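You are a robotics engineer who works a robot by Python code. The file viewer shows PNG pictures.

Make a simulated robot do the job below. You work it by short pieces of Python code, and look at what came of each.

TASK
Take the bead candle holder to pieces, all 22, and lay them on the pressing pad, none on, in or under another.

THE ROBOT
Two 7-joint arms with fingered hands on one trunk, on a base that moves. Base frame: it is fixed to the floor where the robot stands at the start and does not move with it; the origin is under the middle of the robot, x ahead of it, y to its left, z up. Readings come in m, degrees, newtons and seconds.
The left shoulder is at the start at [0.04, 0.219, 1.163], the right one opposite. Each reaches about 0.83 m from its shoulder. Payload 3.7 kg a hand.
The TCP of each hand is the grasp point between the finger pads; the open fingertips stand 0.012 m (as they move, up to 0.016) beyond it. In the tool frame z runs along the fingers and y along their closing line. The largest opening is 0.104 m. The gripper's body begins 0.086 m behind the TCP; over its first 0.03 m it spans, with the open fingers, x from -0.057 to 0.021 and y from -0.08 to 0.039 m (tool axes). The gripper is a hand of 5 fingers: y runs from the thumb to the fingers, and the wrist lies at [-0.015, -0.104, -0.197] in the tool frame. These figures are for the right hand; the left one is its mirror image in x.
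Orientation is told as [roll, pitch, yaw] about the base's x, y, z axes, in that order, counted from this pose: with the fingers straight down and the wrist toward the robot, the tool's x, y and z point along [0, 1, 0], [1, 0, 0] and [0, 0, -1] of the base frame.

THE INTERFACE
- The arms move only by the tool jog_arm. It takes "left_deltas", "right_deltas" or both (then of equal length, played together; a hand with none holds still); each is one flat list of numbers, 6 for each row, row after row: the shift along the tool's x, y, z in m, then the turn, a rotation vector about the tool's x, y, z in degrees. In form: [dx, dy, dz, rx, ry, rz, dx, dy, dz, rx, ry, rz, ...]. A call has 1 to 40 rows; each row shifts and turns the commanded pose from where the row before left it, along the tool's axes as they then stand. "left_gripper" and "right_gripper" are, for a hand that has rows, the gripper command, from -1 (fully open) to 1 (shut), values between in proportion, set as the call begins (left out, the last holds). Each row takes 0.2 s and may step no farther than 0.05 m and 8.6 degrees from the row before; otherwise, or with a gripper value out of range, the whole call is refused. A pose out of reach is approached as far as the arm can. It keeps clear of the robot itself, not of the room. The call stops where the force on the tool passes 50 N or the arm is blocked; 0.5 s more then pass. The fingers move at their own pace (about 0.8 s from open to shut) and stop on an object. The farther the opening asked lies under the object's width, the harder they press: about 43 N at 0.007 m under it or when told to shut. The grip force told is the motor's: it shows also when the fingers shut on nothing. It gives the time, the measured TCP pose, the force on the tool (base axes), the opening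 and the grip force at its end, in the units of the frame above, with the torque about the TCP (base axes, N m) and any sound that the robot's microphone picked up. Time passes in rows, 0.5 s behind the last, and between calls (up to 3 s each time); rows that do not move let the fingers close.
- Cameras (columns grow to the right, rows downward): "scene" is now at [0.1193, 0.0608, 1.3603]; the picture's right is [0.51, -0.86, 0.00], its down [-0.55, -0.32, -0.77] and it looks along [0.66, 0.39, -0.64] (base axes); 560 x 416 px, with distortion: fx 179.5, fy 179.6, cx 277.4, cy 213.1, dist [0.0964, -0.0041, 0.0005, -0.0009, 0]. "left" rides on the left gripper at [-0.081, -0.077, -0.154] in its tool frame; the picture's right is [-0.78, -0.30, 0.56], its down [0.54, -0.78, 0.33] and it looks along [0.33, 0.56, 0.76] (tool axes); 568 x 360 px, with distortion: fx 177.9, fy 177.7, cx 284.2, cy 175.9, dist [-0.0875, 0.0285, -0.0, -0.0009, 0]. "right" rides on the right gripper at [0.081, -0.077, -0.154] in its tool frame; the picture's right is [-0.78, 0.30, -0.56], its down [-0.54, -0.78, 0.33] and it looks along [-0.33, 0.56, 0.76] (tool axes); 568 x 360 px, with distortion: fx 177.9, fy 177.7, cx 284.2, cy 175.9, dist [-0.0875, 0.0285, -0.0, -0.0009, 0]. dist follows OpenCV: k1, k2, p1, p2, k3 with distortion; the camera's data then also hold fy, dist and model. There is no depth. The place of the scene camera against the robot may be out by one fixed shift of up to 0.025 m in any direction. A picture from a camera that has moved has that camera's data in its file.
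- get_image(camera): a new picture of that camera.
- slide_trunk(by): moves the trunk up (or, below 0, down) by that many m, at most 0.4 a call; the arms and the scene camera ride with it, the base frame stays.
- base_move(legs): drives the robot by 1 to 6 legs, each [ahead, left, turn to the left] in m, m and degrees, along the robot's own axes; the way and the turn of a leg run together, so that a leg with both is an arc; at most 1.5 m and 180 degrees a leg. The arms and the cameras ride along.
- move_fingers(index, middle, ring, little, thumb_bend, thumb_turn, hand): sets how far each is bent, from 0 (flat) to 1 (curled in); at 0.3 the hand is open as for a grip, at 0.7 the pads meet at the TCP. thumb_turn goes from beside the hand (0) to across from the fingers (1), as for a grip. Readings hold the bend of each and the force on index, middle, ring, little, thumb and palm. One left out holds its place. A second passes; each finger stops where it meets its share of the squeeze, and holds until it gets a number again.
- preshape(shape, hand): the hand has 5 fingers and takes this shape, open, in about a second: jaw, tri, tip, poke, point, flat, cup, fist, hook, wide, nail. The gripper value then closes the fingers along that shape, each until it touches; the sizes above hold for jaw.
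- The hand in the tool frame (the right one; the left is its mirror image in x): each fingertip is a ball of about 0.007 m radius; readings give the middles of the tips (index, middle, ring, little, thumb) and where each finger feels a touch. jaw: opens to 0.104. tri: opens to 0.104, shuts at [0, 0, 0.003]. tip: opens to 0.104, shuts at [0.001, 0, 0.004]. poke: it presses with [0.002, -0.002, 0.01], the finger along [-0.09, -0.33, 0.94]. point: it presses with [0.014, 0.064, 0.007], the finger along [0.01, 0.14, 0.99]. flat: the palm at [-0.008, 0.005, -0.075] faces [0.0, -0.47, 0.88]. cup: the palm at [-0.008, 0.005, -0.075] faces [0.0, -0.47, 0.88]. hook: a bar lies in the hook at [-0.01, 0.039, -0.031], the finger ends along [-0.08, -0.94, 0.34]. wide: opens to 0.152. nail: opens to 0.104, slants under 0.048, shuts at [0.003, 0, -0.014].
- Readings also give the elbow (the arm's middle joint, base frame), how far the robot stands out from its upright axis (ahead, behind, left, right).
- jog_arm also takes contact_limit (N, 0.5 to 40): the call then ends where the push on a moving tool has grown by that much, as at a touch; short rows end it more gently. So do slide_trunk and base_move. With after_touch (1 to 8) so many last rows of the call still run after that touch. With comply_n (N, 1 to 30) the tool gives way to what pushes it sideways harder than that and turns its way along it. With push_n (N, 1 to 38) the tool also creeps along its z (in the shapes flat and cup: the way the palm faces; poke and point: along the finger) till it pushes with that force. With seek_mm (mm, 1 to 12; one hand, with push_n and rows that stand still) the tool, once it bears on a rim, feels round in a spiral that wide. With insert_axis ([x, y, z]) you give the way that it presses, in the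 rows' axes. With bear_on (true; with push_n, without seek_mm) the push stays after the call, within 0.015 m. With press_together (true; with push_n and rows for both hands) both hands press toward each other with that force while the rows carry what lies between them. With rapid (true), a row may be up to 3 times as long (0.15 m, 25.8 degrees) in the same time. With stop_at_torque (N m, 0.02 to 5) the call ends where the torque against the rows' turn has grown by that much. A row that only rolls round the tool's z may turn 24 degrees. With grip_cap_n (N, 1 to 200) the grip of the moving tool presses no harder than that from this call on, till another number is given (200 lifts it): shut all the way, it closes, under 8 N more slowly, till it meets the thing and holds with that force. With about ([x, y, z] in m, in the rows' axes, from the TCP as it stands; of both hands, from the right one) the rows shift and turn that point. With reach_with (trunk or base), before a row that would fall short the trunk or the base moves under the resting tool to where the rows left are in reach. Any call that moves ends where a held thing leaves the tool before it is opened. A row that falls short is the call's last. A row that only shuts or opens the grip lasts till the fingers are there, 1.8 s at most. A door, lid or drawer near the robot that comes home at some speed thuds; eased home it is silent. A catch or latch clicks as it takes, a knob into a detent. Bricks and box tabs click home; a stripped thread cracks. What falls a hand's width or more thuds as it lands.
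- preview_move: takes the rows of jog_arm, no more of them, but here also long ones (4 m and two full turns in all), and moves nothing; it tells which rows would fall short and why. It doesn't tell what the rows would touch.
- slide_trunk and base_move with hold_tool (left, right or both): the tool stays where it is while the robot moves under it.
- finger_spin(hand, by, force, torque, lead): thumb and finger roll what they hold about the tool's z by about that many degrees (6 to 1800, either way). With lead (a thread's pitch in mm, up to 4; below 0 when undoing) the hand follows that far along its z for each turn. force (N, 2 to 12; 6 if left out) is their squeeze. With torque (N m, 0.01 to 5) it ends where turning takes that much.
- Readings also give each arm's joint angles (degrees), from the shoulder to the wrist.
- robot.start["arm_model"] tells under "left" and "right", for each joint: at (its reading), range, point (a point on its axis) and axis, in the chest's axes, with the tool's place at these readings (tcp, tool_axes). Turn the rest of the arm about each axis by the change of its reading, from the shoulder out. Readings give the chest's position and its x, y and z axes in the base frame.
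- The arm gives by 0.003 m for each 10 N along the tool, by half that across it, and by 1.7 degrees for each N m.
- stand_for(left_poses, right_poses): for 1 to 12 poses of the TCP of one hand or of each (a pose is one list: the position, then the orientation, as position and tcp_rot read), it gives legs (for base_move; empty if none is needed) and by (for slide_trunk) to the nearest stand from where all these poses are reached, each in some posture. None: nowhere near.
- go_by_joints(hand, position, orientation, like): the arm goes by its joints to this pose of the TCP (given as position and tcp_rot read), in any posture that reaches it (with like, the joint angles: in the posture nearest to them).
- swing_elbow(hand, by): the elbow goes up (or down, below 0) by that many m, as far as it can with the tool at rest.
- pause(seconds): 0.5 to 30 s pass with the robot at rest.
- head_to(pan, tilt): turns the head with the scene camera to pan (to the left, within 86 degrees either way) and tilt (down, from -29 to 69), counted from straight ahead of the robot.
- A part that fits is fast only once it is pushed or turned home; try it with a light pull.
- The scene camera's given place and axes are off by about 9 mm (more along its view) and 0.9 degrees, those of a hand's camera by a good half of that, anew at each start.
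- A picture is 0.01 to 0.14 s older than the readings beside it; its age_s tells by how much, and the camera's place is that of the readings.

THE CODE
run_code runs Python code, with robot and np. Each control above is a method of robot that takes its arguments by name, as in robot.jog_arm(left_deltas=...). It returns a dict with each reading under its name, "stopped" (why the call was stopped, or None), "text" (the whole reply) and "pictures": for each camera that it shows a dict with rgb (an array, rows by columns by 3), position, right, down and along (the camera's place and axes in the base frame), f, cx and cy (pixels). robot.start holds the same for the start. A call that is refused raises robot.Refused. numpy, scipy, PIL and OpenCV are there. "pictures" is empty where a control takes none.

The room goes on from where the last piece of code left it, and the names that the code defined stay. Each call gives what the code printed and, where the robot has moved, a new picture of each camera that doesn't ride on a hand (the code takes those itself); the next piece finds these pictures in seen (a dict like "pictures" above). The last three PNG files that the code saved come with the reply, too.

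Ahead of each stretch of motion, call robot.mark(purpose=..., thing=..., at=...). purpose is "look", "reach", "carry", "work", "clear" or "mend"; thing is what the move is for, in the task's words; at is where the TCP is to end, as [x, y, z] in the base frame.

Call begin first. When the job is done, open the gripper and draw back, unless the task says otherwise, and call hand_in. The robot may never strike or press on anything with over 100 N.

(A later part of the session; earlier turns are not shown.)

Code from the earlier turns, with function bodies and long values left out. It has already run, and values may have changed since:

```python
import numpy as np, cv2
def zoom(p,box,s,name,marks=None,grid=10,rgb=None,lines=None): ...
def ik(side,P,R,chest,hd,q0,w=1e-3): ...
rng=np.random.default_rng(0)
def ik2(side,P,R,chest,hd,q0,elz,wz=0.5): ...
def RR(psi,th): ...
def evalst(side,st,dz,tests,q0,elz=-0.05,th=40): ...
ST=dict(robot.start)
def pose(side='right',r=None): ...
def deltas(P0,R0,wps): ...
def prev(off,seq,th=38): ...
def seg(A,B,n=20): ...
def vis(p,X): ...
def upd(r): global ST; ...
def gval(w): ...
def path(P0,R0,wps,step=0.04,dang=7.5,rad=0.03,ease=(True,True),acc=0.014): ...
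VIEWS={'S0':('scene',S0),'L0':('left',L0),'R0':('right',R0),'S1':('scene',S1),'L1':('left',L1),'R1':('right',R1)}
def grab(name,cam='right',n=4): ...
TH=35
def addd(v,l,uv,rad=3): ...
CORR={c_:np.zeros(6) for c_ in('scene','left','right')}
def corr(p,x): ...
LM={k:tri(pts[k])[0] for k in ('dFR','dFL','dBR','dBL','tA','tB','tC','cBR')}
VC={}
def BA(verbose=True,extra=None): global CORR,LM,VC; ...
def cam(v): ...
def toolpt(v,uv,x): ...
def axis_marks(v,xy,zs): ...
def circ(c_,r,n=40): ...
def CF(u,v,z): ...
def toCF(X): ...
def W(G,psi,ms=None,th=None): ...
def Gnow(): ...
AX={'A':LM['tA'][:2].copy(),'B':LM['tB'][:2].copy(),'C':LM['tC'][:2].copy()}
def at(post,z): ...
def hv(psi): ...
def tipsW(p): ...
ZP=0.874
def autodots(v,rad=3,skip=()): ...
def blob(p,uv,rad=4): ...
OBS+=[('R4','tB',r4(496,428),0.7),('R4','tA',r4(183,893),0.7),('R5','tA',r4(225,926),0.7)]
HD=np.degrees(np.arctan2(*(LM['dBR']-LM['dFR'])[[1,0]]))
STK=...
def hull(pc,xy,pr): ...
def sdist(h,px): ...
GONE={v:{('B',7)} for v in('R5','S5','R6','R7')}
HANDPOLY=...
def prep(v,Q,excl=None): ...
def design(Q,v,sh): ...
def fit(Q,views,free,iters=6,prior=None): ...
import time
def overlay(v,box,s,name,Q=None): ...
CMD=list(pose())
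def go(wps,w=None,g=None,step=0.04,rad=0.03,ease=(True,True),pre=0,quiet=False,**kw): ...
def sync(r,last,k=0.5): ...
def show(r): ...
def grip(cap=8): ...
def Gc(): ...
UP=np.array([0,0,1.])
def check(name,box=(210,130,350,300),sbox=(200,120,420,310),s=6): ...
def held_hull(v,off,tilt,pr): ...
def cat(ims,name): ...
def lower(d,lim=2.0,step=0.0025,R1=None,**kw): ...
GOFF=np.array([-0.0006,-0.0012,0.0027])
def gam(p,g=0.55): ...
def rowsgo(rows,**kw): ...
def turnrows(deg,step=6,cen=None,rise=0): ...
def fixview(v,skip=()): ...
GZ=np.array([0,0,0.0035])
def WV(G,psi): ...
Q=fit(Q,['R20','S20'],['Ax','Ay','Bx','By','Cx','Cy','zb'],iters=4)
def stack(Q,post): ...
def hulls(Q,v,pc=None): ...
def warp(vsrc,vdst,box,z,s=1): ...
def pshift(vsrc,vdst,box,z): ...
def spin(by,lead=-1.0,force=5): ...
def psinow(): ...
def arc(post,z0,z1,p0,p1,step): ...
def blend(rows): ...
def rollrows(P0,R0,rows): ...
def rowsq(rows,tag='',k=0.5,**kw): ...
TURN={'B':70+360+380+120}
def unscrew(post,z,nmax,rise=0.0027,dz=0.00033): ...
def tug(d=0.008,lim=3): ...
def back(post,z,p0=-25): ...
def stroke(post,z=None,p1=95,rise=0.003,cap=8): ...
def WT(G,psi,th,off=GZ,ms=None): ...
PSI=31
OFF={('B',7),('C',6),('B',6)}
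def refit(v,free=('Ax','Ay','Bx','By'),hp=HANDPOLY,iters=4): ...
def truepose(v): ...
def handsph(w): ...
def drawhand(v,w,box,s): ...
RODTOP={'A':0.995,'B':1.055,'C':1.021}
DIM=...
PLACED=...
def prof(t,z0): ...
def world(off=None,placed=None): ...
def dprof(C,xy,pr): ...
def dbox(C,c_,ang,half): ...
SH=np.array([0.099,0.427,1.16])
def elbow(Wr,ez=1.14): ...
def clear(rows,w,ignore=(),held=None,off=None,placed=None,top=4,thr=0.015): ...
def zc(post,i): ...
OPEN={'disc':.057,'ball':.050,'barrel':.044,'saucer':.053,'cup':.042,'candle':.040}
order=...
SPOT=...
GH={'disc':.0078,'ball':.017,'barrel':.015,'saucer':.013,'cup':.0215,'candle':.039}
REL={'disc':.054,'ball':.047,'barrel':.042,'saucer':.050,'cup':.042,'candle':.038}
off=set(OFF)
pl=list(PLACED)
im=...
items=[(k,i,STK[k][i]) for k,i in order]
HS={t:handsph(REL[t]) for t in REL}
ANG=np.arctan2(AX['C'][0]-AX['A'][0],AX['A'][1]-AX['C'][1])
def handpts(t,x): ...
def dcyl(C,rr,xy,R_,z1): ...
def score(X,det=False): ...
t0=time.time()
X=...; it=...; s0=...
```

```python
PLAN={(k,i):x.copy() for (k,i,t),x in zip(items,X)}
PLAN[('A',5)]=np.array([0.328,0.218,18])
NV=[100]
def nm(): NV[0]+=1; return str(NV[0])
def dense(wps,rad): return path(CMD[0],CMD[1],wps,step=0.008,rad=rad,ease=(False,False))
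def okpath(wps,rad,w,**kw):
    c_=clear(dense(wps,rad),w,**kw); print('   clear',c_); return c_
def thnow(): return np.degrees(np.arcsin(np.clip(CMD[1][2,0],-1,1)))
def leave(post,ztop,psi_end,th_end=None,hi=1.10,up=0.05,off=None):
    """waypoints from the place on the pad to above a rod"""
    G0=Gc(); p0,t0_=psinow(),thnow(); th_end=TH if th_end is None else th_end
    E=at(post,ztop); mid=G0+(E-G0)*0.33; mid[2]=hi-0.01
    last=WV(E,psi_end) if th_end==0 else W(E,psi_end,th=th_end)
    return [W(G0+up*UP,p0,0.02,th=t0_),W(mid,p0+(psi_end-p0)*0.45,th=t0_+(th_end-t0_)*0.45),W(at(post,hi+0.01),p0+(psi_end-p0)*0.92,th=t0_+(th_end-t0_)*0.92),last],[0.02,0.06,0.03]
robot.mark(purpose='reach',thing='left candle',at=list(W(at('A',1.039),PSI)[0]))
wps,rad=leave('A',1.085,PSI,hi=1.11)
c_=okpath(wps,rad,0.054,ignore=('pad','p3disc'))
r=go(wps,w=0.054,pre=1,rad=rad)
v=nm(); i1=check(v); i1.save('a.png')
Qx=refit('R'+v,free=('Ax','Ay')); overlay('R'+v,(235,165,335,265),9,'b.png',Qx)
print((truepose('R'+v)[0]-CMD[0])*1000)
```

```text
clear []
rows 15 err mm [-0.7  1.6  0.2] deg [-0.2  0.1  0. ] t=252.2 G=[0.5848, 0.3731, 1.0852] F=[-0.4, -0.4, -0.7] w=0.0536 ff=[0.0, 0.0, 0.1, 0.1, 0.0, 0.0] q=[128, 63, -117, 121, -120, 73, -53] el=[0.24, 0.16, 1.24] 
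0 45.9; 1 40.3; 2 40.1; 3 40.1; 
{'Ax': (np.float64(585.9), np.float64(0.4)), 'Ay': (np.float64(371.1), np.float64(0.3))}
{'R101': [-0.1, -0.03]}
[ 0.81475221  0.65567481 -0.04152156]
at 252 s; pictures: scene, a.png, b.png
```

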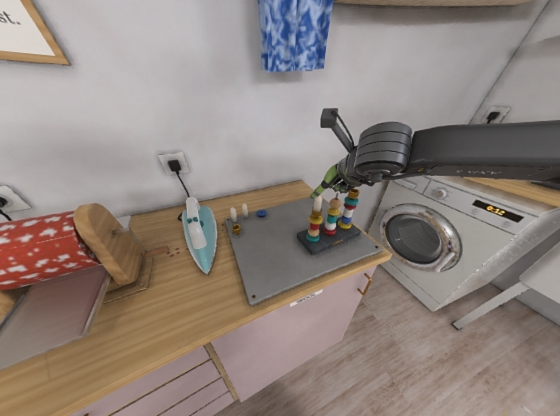

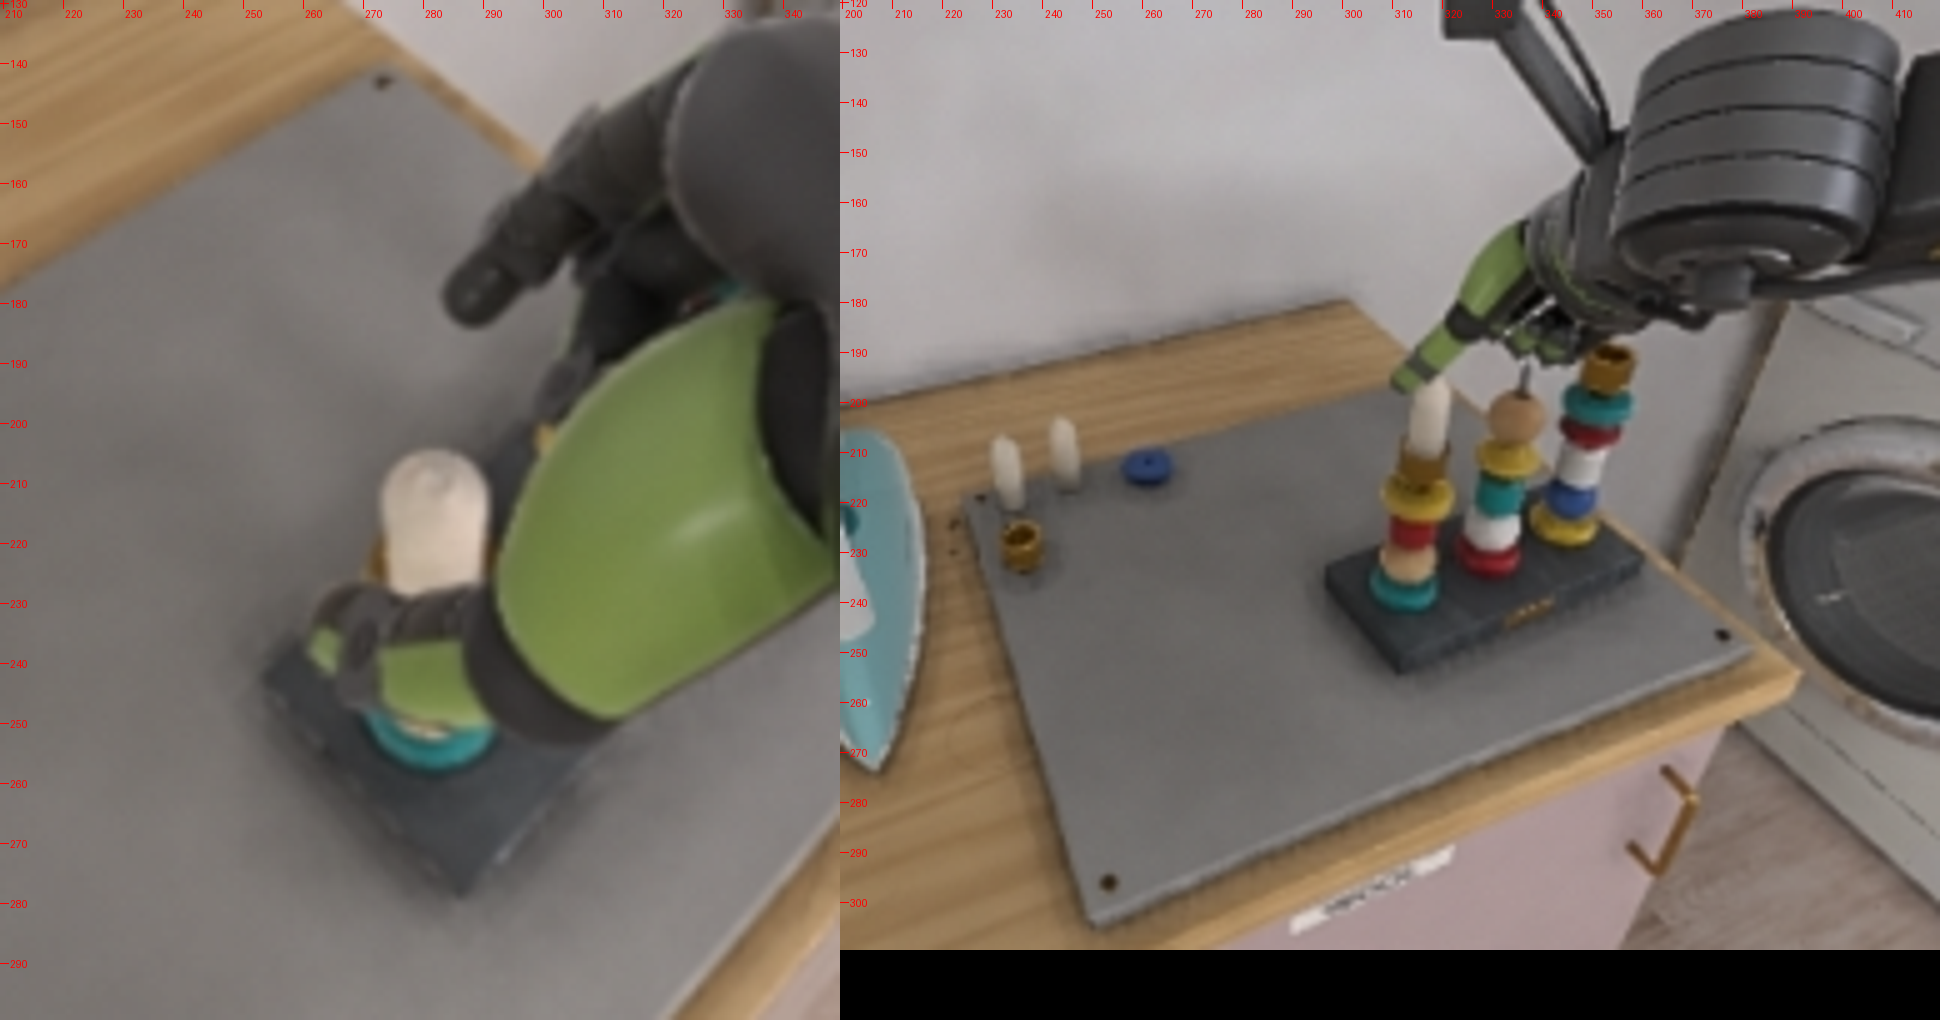

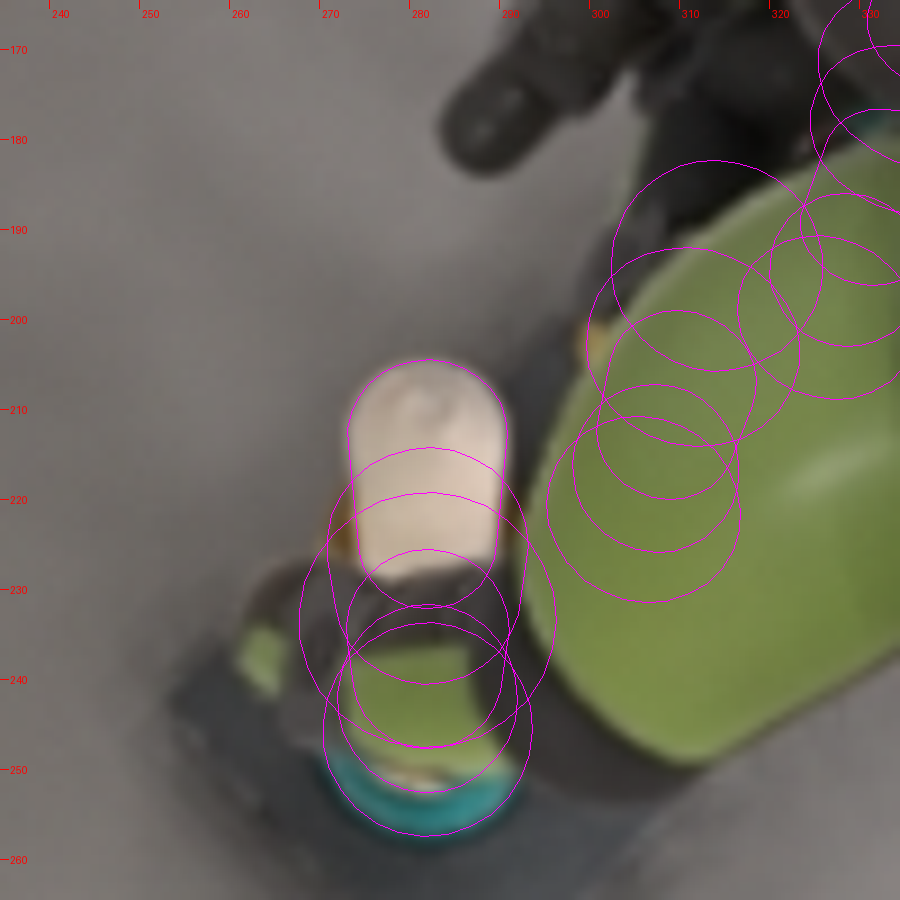

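```python
def centre(v,post,Qx,k=0.5):
    P,R=truepose(v); G=P+R@GOFF; e=np.array([Qx[post+'x'],Qx[post+'y']])-G[:2]   # where the piece lies from the pinch
    tgt=Gc()[:2]+k*e+(1-k)*(AX[post]-Gc()[:2]); print('   piece from pinch mm',(e*1000).round(1),'aim-axis',((tgt-AX[post])*1000).round(1)); return tgt
def carry(key,zlift,hi=1.10,slow=0.014,gap=0.007,gh=None,th=None):
    t=STK[key[0]][key[1]]; u,v_,ps=PLAN[key]; G0=Gc(); p0=psinow(); t0_=thnow(); th=t0_ if th is None else th
    T=CF(u,v_,ZP+(gh or GH[t])+gap); mid=G0+(T-G0)*0.6; mid[2]=min(hi,zlift+0.005)
    wps=[W(np.r_[G0[:2],zlift],p0,slow,th=t0_),W(mid,p0+(ps-p0)*0.7,th=th),W(T+0.075*UP,ps,th=th),W(T,ps,th=th)]
    return wps,[0.022,0.07,0.045],T
xy=centre('R'+v,'A',Qx)
r=go([W(np.r_[xy,1.040],PSI)],w=0.040,step=0.016)
r=grip(8); print(r.get('right_touch'))
check(nm()).save('a.png')
assert 0.014<ST['right_width']<0.023
OFF.add(('A',5))
wps,rad,T=carry(('A',5),1.095,slow=0.018,gh=0.038)
robot.mark(purpose='carry',thing='left candle',at=list(wps[-1][0]))
c_=okpath(wps,rad,0.02,ignore=('pad',))
r=go(wps,rad=rad)
check(nm()).save('b.png')
```

```text
piece from pinch mm [-0.  -1.8] aim-axis [-0.2 -0.5]
rows 4 err mm [ 0.   1.  -2.3] deg [ 0.3 -0.   0. ] t=253.4 G=[0.5853, 0.372, 1.0378] F=[-0.7, -0.2, 0.8] w=0.0412 ff=[0.1, 0.0, 0.1, 0.0, 0.0, 0.0] q=[121, 64, -119, 123, -129, 70, -47] el=[0.24, 0.15, 1.23] 
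t=254.9 G=[0.5851, 0.3719, 1.0381] F=[0.1, 0.5, 0.1] w=0.0185 ff=[5.0, 0.0, 0.1, 0.0, 5.0, 0.0] q=[121, 64, -119, 123, -129, 70, -47] el=[0.24, 0.15, 1.23] 
   tips [0.001, 0.0164, 0.004] [0.0008, -0.0161, 0.0031]
[[-0.0008, 0.0107, 0.0028], None, None, None, [-0.0008, -0.0099, 0.0021]]
   clear []
rows 14 err mm [ 1.3 -1.2 -0.2] deg [-0.1 -0.3  0. ] t=258.7 G=[0.8101, 0.4246, 0.9188] F=[-0.3, 0.3, 0.1] w=0.0177 ff=[6.9, 0.1, 0.0, 0.0, 6.7, 0.0] q=[93, 20, -118, 56, -126, 55, -43] el=[0.4, 0.34, 1.17]
at 259 s; pictures: scene, a.png, b.png
```

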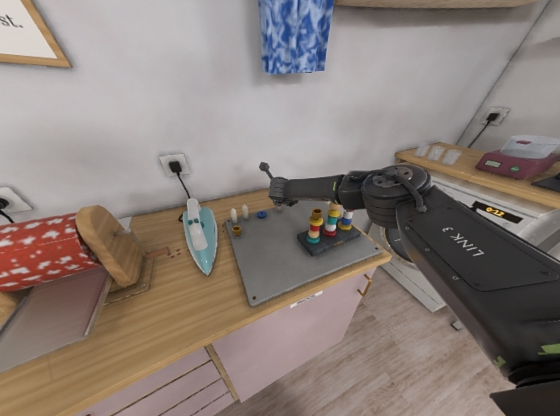

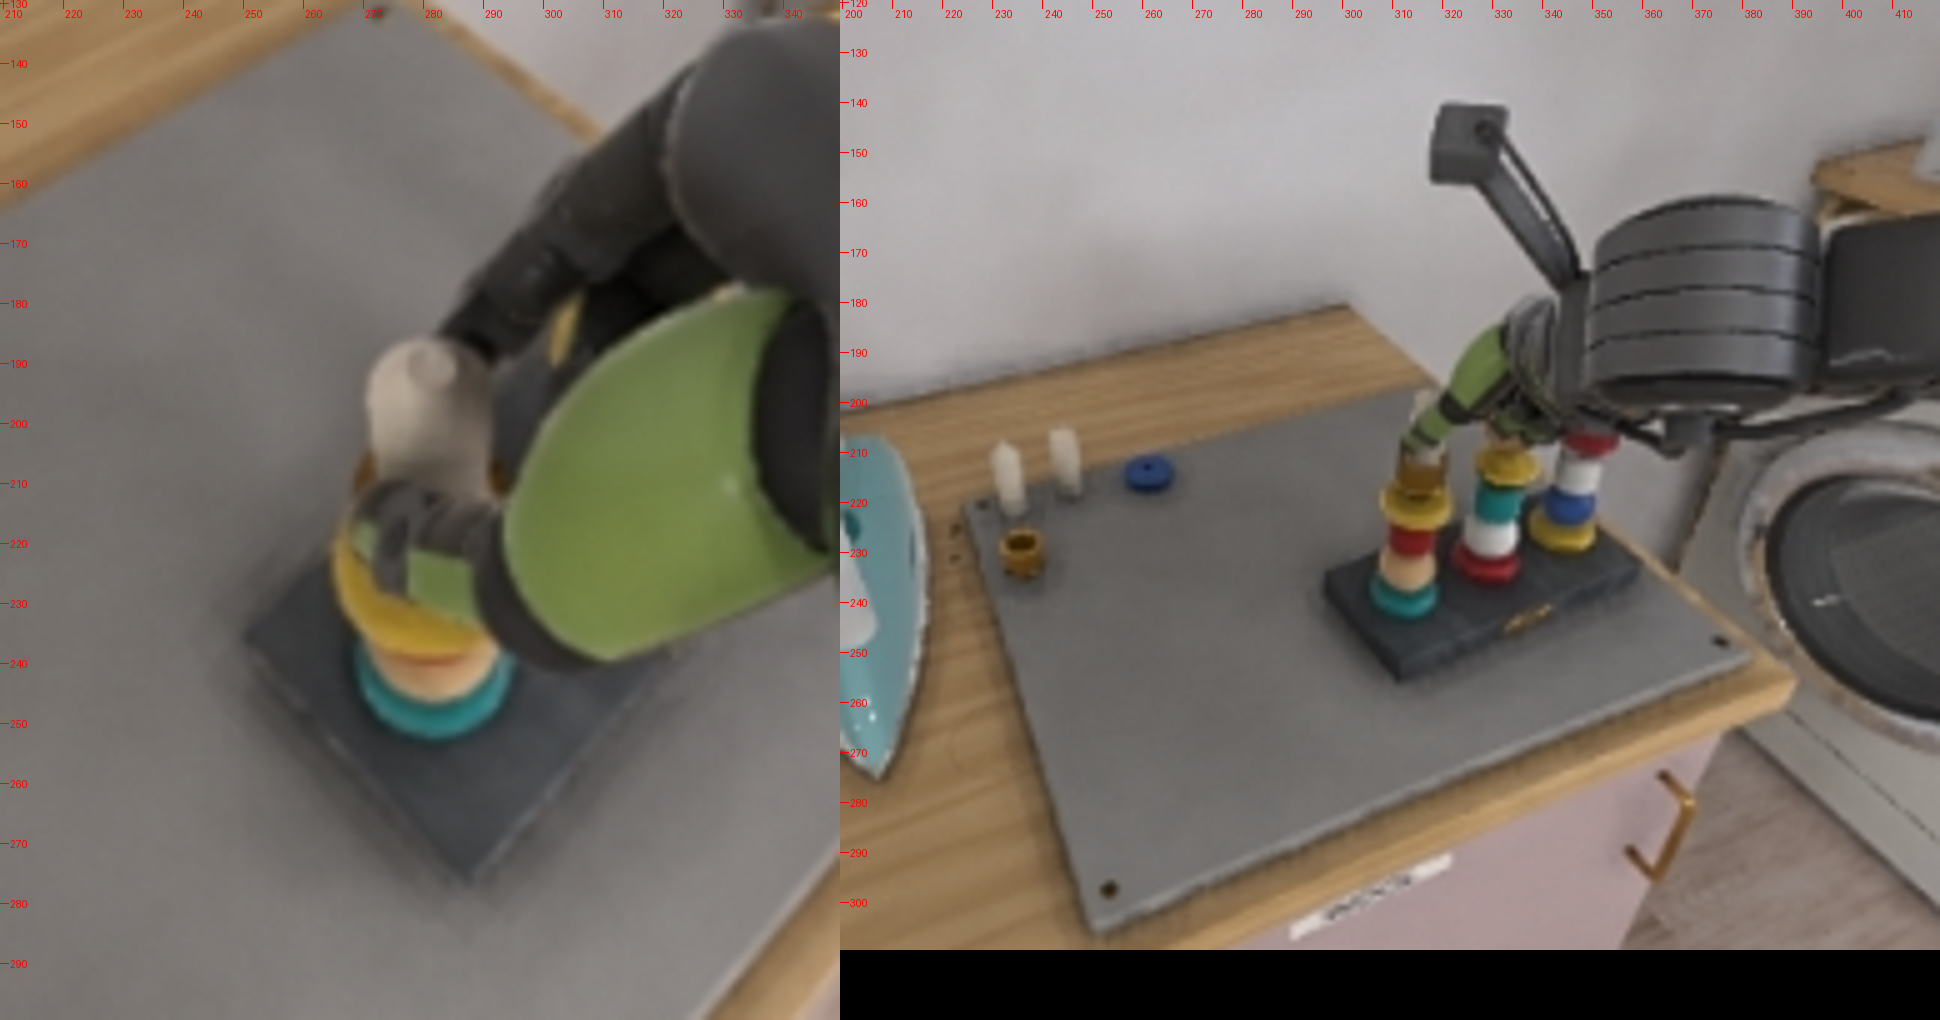

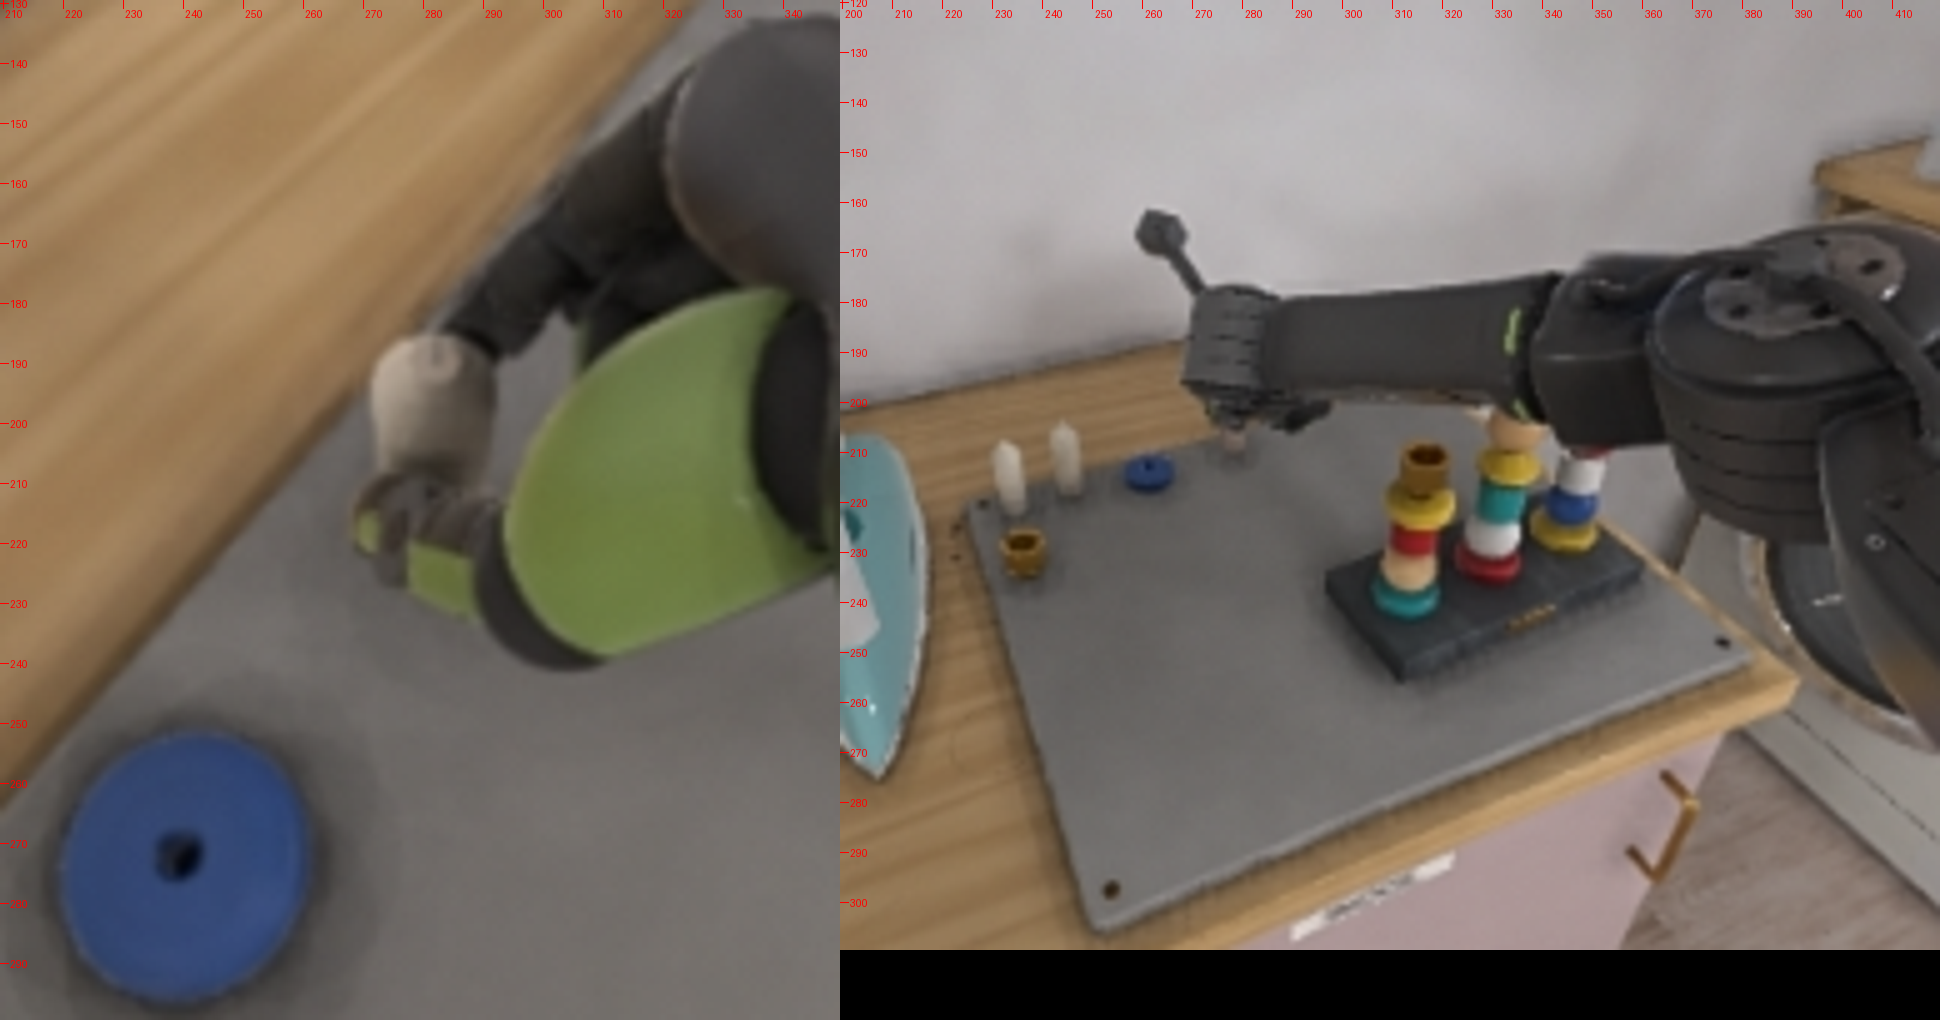

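```python
r=lower(0.016)
PLACED.append(('candle',Gnow()[:2]))
zC=1.0335
for p0,p1 in((-45,100),(-55,105),(-35,105)):
    wps,rad=leave('C',1.07,p0,th_end=0,hi=1.10,up=0.055)
    seq=[w_[:2] for w_ in wps]+[WV(at('C',zC),p0)]+[WV(at('C',zC),p_) for p_ in np.linspace(p0,p1,12)[1:]]+[WV(at('C',zC),p_) for p_ in np.linspace(p1,p0,8)[1:]]+[WV(at('C',zC),p_) for p_ in np.linspace(p0,p1,12)[1:]]
    print(p0,p1,robot.preview_move(right_deltas=deltas(CMD[0],CMD[1],seq))['text'].split('right fingertips')[0])
    print(clear([WV(at('C',zC),p_) for p_ in np.arange(p0,p1,5)],0.042,ignore=('C5cup',)))
```

```text
STOP: stopped in row 7 (right hand): the force on the tool changed by as much as was asked; the commanded pose now l t=260.5 G=[0.8102, 0.4252, 0.9126] F=[0.3, 0.0, 0.5] w=0.018 ff=[7.1, 0.1, 0.0, 0.0, 7.0, 0.1] q=[92, 20, -118, 55, -126, 54, -43] el=[0.41, 0.34, 1.16] 
-45 100 right hand would fall short: row 16, 34 (row 16: joint 7 at its end (1 is at the shoulder); short by 0.0 m and 6.0 degrees; another posture of the arm reaches the last pose; with reach_with the robot looks for a place from which the rows are in reach)

[]
-55 105 right hand would fall short: row 16, 17, 34 (row 16: joint 7 at its end (1 is at the shoulder); short by 0.001 m and 11.0 degrees; another posture of the arm reaches the last pose; with reach_with the robot looks for a place from which the rows are in reach)

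[]
-35 105 right hand would fall short: row 16, 17, 34 (row 16: joint 7 at its end (1 is at the shoulder); short by 0.0 m and 11.0 degrees; another posture of the arm reaches the last pose; with reach_with the robot looks for a place from which the rows are in reach)

[]
at 261 s; pictures: scene
```

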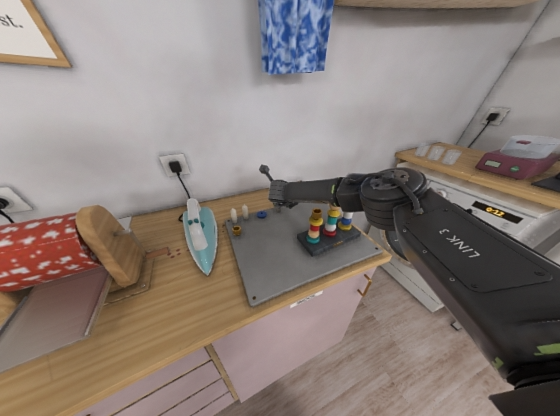

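```python
robot.mark(purpose='reach',thing='right candle cup',at=list(WV(at('C',zC),-50)[0]))
wps,rad=leave('C',1.068,-50,th_end=0,hi=1.095,up=0.055)
c_=okpath(wps,rad,0.042,ignore=('pad','p4candle'))
r=go(wps,w=0.042,pre=1,rad=rad)
v=nm(); i1=check(v); i1.save('a.png')
Qx=refit('R'+v,free=('Ax','Ay','Bx','By','Cx','Cy')); overlay('R'+v,(200,165,320,300),7,'b.png',Qx)
print((truepose('R'+v)[0]-CMD[0])*1000)
```

```text
clear []
rows 17 err mm [-0.3 -0.4 -0.8] deg [-0.   0.4 -0.1] t=265.2 G=[0.6074, 0.2337, 1.068] F=[-0.3, -0.2, 0.3] w=0.0435 ff=[0.0, 0.0, 0.0, 0.0, 0.0, 0.0] q=[114, 24, -135, 38, -76, 115, -47] el=[0.38, 0.31, 1.27] 
0 1454.1; 1 1075.9; 2 968.2; 3 948.6; 
{'Ax': (np.float64(586.8), np.float64(0.3)), 'Ay': (np.float64(372.5), np.float64(0.3)), 'Bx': (np.float64(598.5), np.float64(0.3)), 'By': (np.float64(302.6), np.float64(0.3)), 'Cx': (np.float64(608.9), np.float64(0.2)), 'Cy': (np.float64(233.4), np.float64(0.3))}
{'R104': [-0.09, 0.05]}
[-1.9581192   0.68009946  0.65850594]
at 265 s; pictures: scene, a.png, b.png
```

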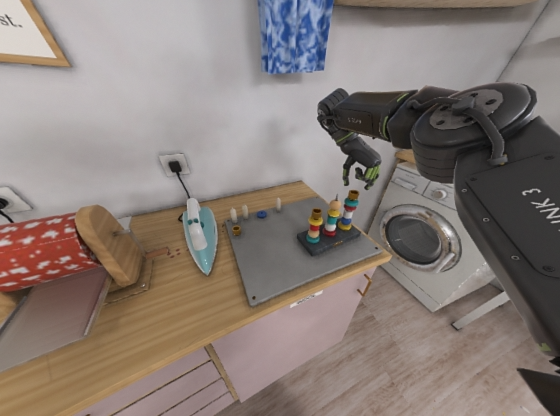

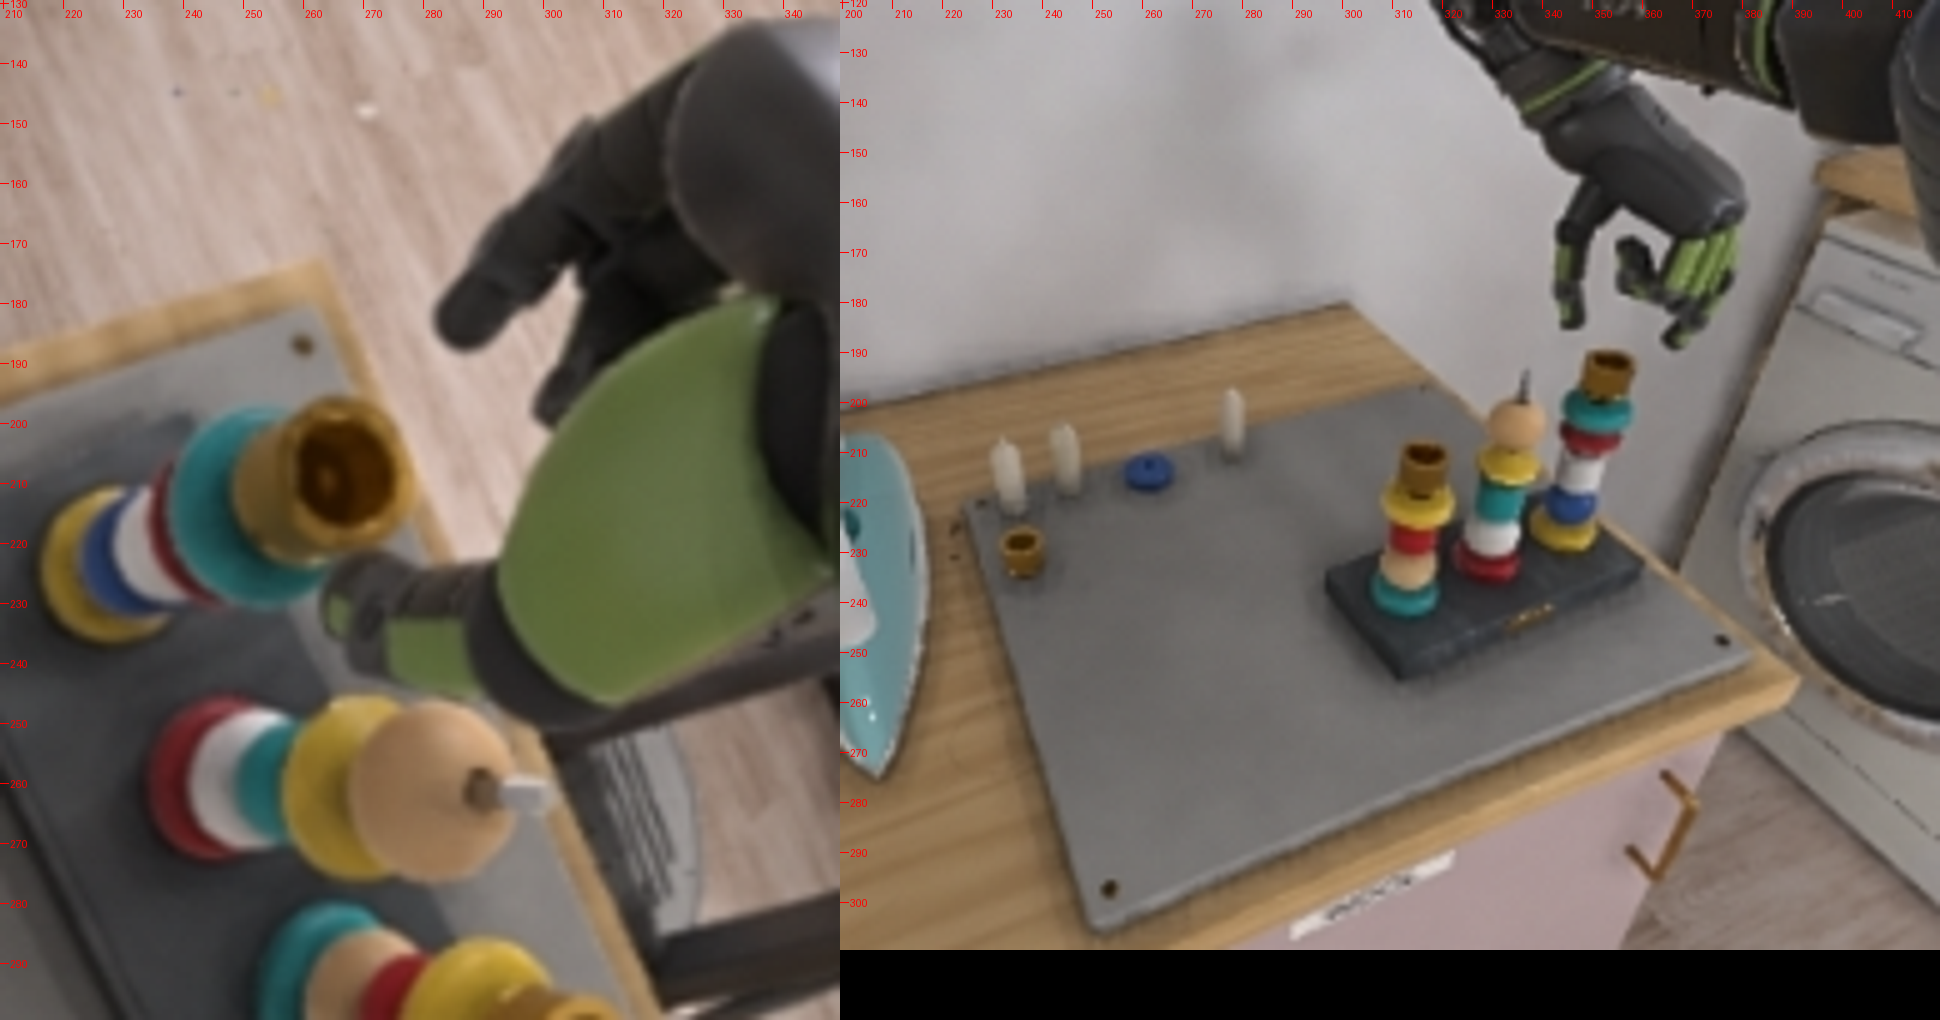

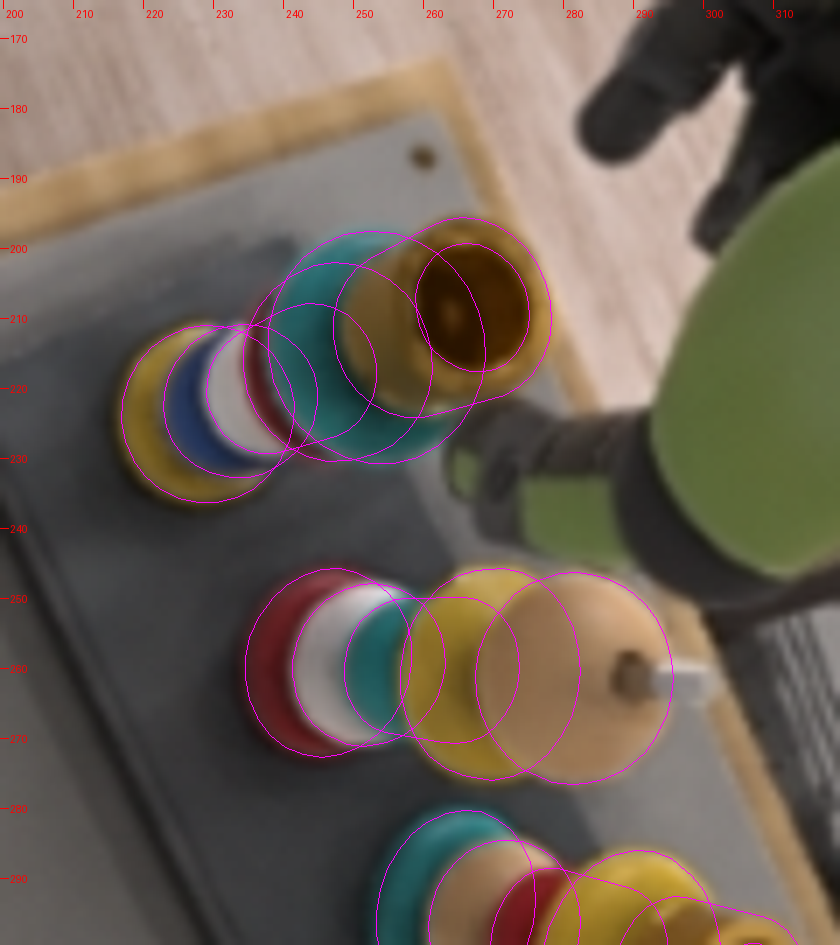

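```python
have={(o[0],o[1]) for o in OBS}; new=[]
for vv in ['R8','R9','R12','R18','R19','R20','R21','R22','R23','R24','R27','R28','R29','R30','R31','R33','R101','R103','R104']:
    VC.pop(vv,None)
    for l,q,d,c_,m in autodots(vv):
        if (vv,l) not in have and c_>28 and np.abs(d).max()<2.2: OBS.append((vv,l,q,0.3)); new.append((vv,l))
print(len(new)); t0=time.time(); LMold={k:x.copy() for k,x in LM.items()}; Cold=CORR['right'].copy()
BA(); print(time.time()-t0)
print({k:((LM[k]-LMold[k])*1000).round(1).tolist() for k in LM})
print({vv:(VC[vv][:3]*1000).round(1).tolist() for vv in VC if vv[0]=='R'})
```

```text
27
scene [-6.4  6.6 18.7] [-0.58  0.41 -0.43] sd [1.6 1.8 1.1]
left [-1.3  3.6 -7.8] [-0.19 -0.15  0.04] sd [3.2 2.7 2.1]
right [ 3.6  6.5 -1.7] [-0.11  0.09 -0.39] sd [0.7 0.7 0.9]
dFR [0.5048 0.1755 0.8727] [0.6 0.5 0.9]
dFL [0.4626 0.6033 0.8728] [0.7 0.6 0.9]
dBR [0.8529 0.2099 0.8728] [0.6 0.5 0.9]
dBL [0.8106 0.6377 0.8727] [0.8 0.6 0.9]
tA [0.5854 0.3699 1.0676] [1.1 0.8 2.3]
tB [0.5928 0.3002 1.1264] [1.2 0.8 1.9]
tC [0.5988 0.2304 1.0932] [2.6 1.5 2.5]
cBR [1.0703 0.1957 0.8577] [7.7 2.6 6. ]
[('S0', 'tB', (0.6, -0.3)), ('L0', 'tB', (-0.5, 0.0)), ('S1', 'tA', (0.5, 0.1)), ('R3', 'tB', (-0.1, 0.6)), ('R1', 'tip0', (-1.0, 2.0)), ('R3', 'tip0', (0.5, -0.2)), ('S1', 'tip0', (-1.0, 0.2)), ('S1', 'tip4', (-3.3, -1.3)), ('S3', 'tip4', (1.0, -1.0)), ('R1', 'tip4', (0.6, -0.5))]
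cost 32.29624218828051
9.63884711265564
{'dFR': [0.9, -0.8, -1.6], 'dFL': [1.2, -0.8, -1.6], 'dBR': [0.6, -1.1, -1.6], 'dBL': [1.0, -1.1, -1.6], 'tA': [0.9, -1.1, -1.4], 'tB': [0.9, -0.9, -1.4], 'tC': [0.9, -0.8, -1.3], 'cBR': [0.7, -1.2, -1.8]}
{'R0': [-0.1, 0.2, -0.2], 'R1': [-0.1, 0.4, 0.0], 'R101': [-0.2, -0.4, 0.2], 'R103': [-0.3, 0.4, 0.2], 'R104': [0.4, 0.1, 0.0], 'R12': [0.1, -0.3, 0.0], 'R18': [0.4, 0.0, -0.2], 'R19': [0.2, -0.0, -0.1], 'R2': [0.1, -0.1, 0.0], 'R20': [0.0, 0.2, -0.0], 'R21': [-0.1, 0.4, -0.1], 'R22': [-0.0, -0.2, 0.0], 'R23': [0.3, 0.1, 0.0], 'R24': [-0.1, -0.2, 0.1], 'R27': [-0.4, -0.1, 0.0], 'R28': [0.2, 0.2, -0.1], 'R3': [0.1, 0.2, 0.0], 'R30': [-0.0, -0.3, -0.0], 'R31': [-0.0, -0.1, -0.0], 'R33': [-0.0, 0.3, 0.1], 'R4': [-0.1, 0.1, -0.3], 'R5': [0.3, -0.0, 0.1], 'R6': [-0.1, -0.4, 0.1], 'R7': [0.1, -0.1, -0.5], 'R8': [-0.2, -0.0, 0.2], 'R9': [-0.1, -0.6, 0.3]}
at 265 s; pictures: none, as the robot has not moved
```

```python
O0=LM['dFR'].copy(); HD=np.degrees(np.arctan2(*(LM['dBR']-LM['dFR'])[[1,0]])); ZP=0.8732
PLACED=[(t,xy+[0.0005,-0.0005]) for t,xy in PLACED]
GONE['R28']={('B',7),('C',6),('B',6)}
for vv in('R30','R101','R104'): prep(vv,Q,HANDPOLY)
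prep('R28',Q,np.array([(258,186),(280,180),(300,150),(325,128),(352,126),(450,185),(568,195),(568,360),(415,360),(385,285),(345,235),(305,250),(285,244),(270,240),(263,226),(258,214)],np.int32))
Q=fit(Q,['R28','R30','R101','R104'],['Ax','Ay','Bx','By','Cx','Cy','zb'],iters=5)
for k in 'ABC': AX[k]=np.array([Q[k+'x'],Q[k+'y']])
print(AX,{k:[round(float(zc(k,i)),4) for i in range(len(STK[k]))] for k in 'ABC'})
print((truepose('R104')[0]-CMD[0])*1000)
```

```text
0 3108.9; 1 2311.4; 2 1997.6; 3 1905.5; 4 1888.5; 
{'Ax': (np.float64(587.0), np.float64(0.1)), 'Ay': (np.float64(370.1), np.float64(0.1)), 'Bx': (np.float64(598.0), np.float64(0.1)), 'By': (np.float64(301.1), np.float64(0.1)), 'Cx': (np.float64(608.7), np.float64(0.1)), 'Cy': (np.float64(232.1), np.float64(0.2)), 'zb': (np.float64(899.7), np.float64(0.2))}
{'R28': [-0.24, -0.3], 'R30': [-0.02, 1.04], 'R101': [0.09, 0.28], 'R104': [-0.56, 0.42]}
{'A': array([0.58695292, 0.37013922]), 'B': array([0.59801729, 0.30107225]), 'C': array([0.60869209, 0.23213045])} {'A': [0.9058, 0.929, 0.9608, 0.9816, 1.0066, 1.0389], 'B': [0.9058, 0.929, 0.9608, 0.9883, 1.0181, 1.0413, 1.0664, 1.0987], 'C': [0.9058, 0.929, 0.9608, 0.9883, 1.0071, 1.0322, 1.0645]}
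[-0.60135157  0.16500584 -0.14523987]
at 265 s; pictures: none, as the robot has not moved
```

```python
zC=1.0325
r=go([WV(at('C',zC),-50)],step=0.016)
robot.mark(purpose='work',thing='right candle cup',at=list(WV(at('C',zC),90)[0]))
z=(CMD[0]+CMD[1]@GZ)[2]
rows=[tuple(CMD)]+[WV(at('C',z),-50+d) for d in (3,8,15)]+arc('C',z,z+0.003,-35,90,12); rows+=[rows[-1]]*2
r=rowsq(rows,'turn',k=0,right_gripper=1,grip_cap_n=14,stop_at_torque=0.4)
TURN['C']=psinow()+50; print(r.get('right_mean force'),r.get('right_touch'),r['stopped'])
check(nm()).save('a.png')
```

```text
rows 3 err mm [-1.  -1.1  0.2] deg [-0.   0.4 -0. ] t=266.2 G=[0.6081, 0.2323, 1.0335] F=[0.5, 0.5, 0.5] w=0.0435 ff=[0.0, 0.1, 0.1, 0.0, 0.0, 0.0] q=[111, 26, -134, 41, -76, 112, -44] el=[0.38, 0.31, 1.25] 
turn  t 271.0 err [-0.1 -1.8 -2.3] psi 90 F [0.1, 1.2, -3.5] T [0.03, -0.03, -0.01] w 0.0242 ff 12.3 12.3 q [122, 68, -119, 88, -87, 55, -166] el [0.22 0.14 1.22]
[0.25, 0.69, -3.39] [[-0.0005, 0.014, 0.0032], None, None, None, [0.0009, -0.0142, 0.0012]] None
at 271 s; pictures: scene, a.png
```

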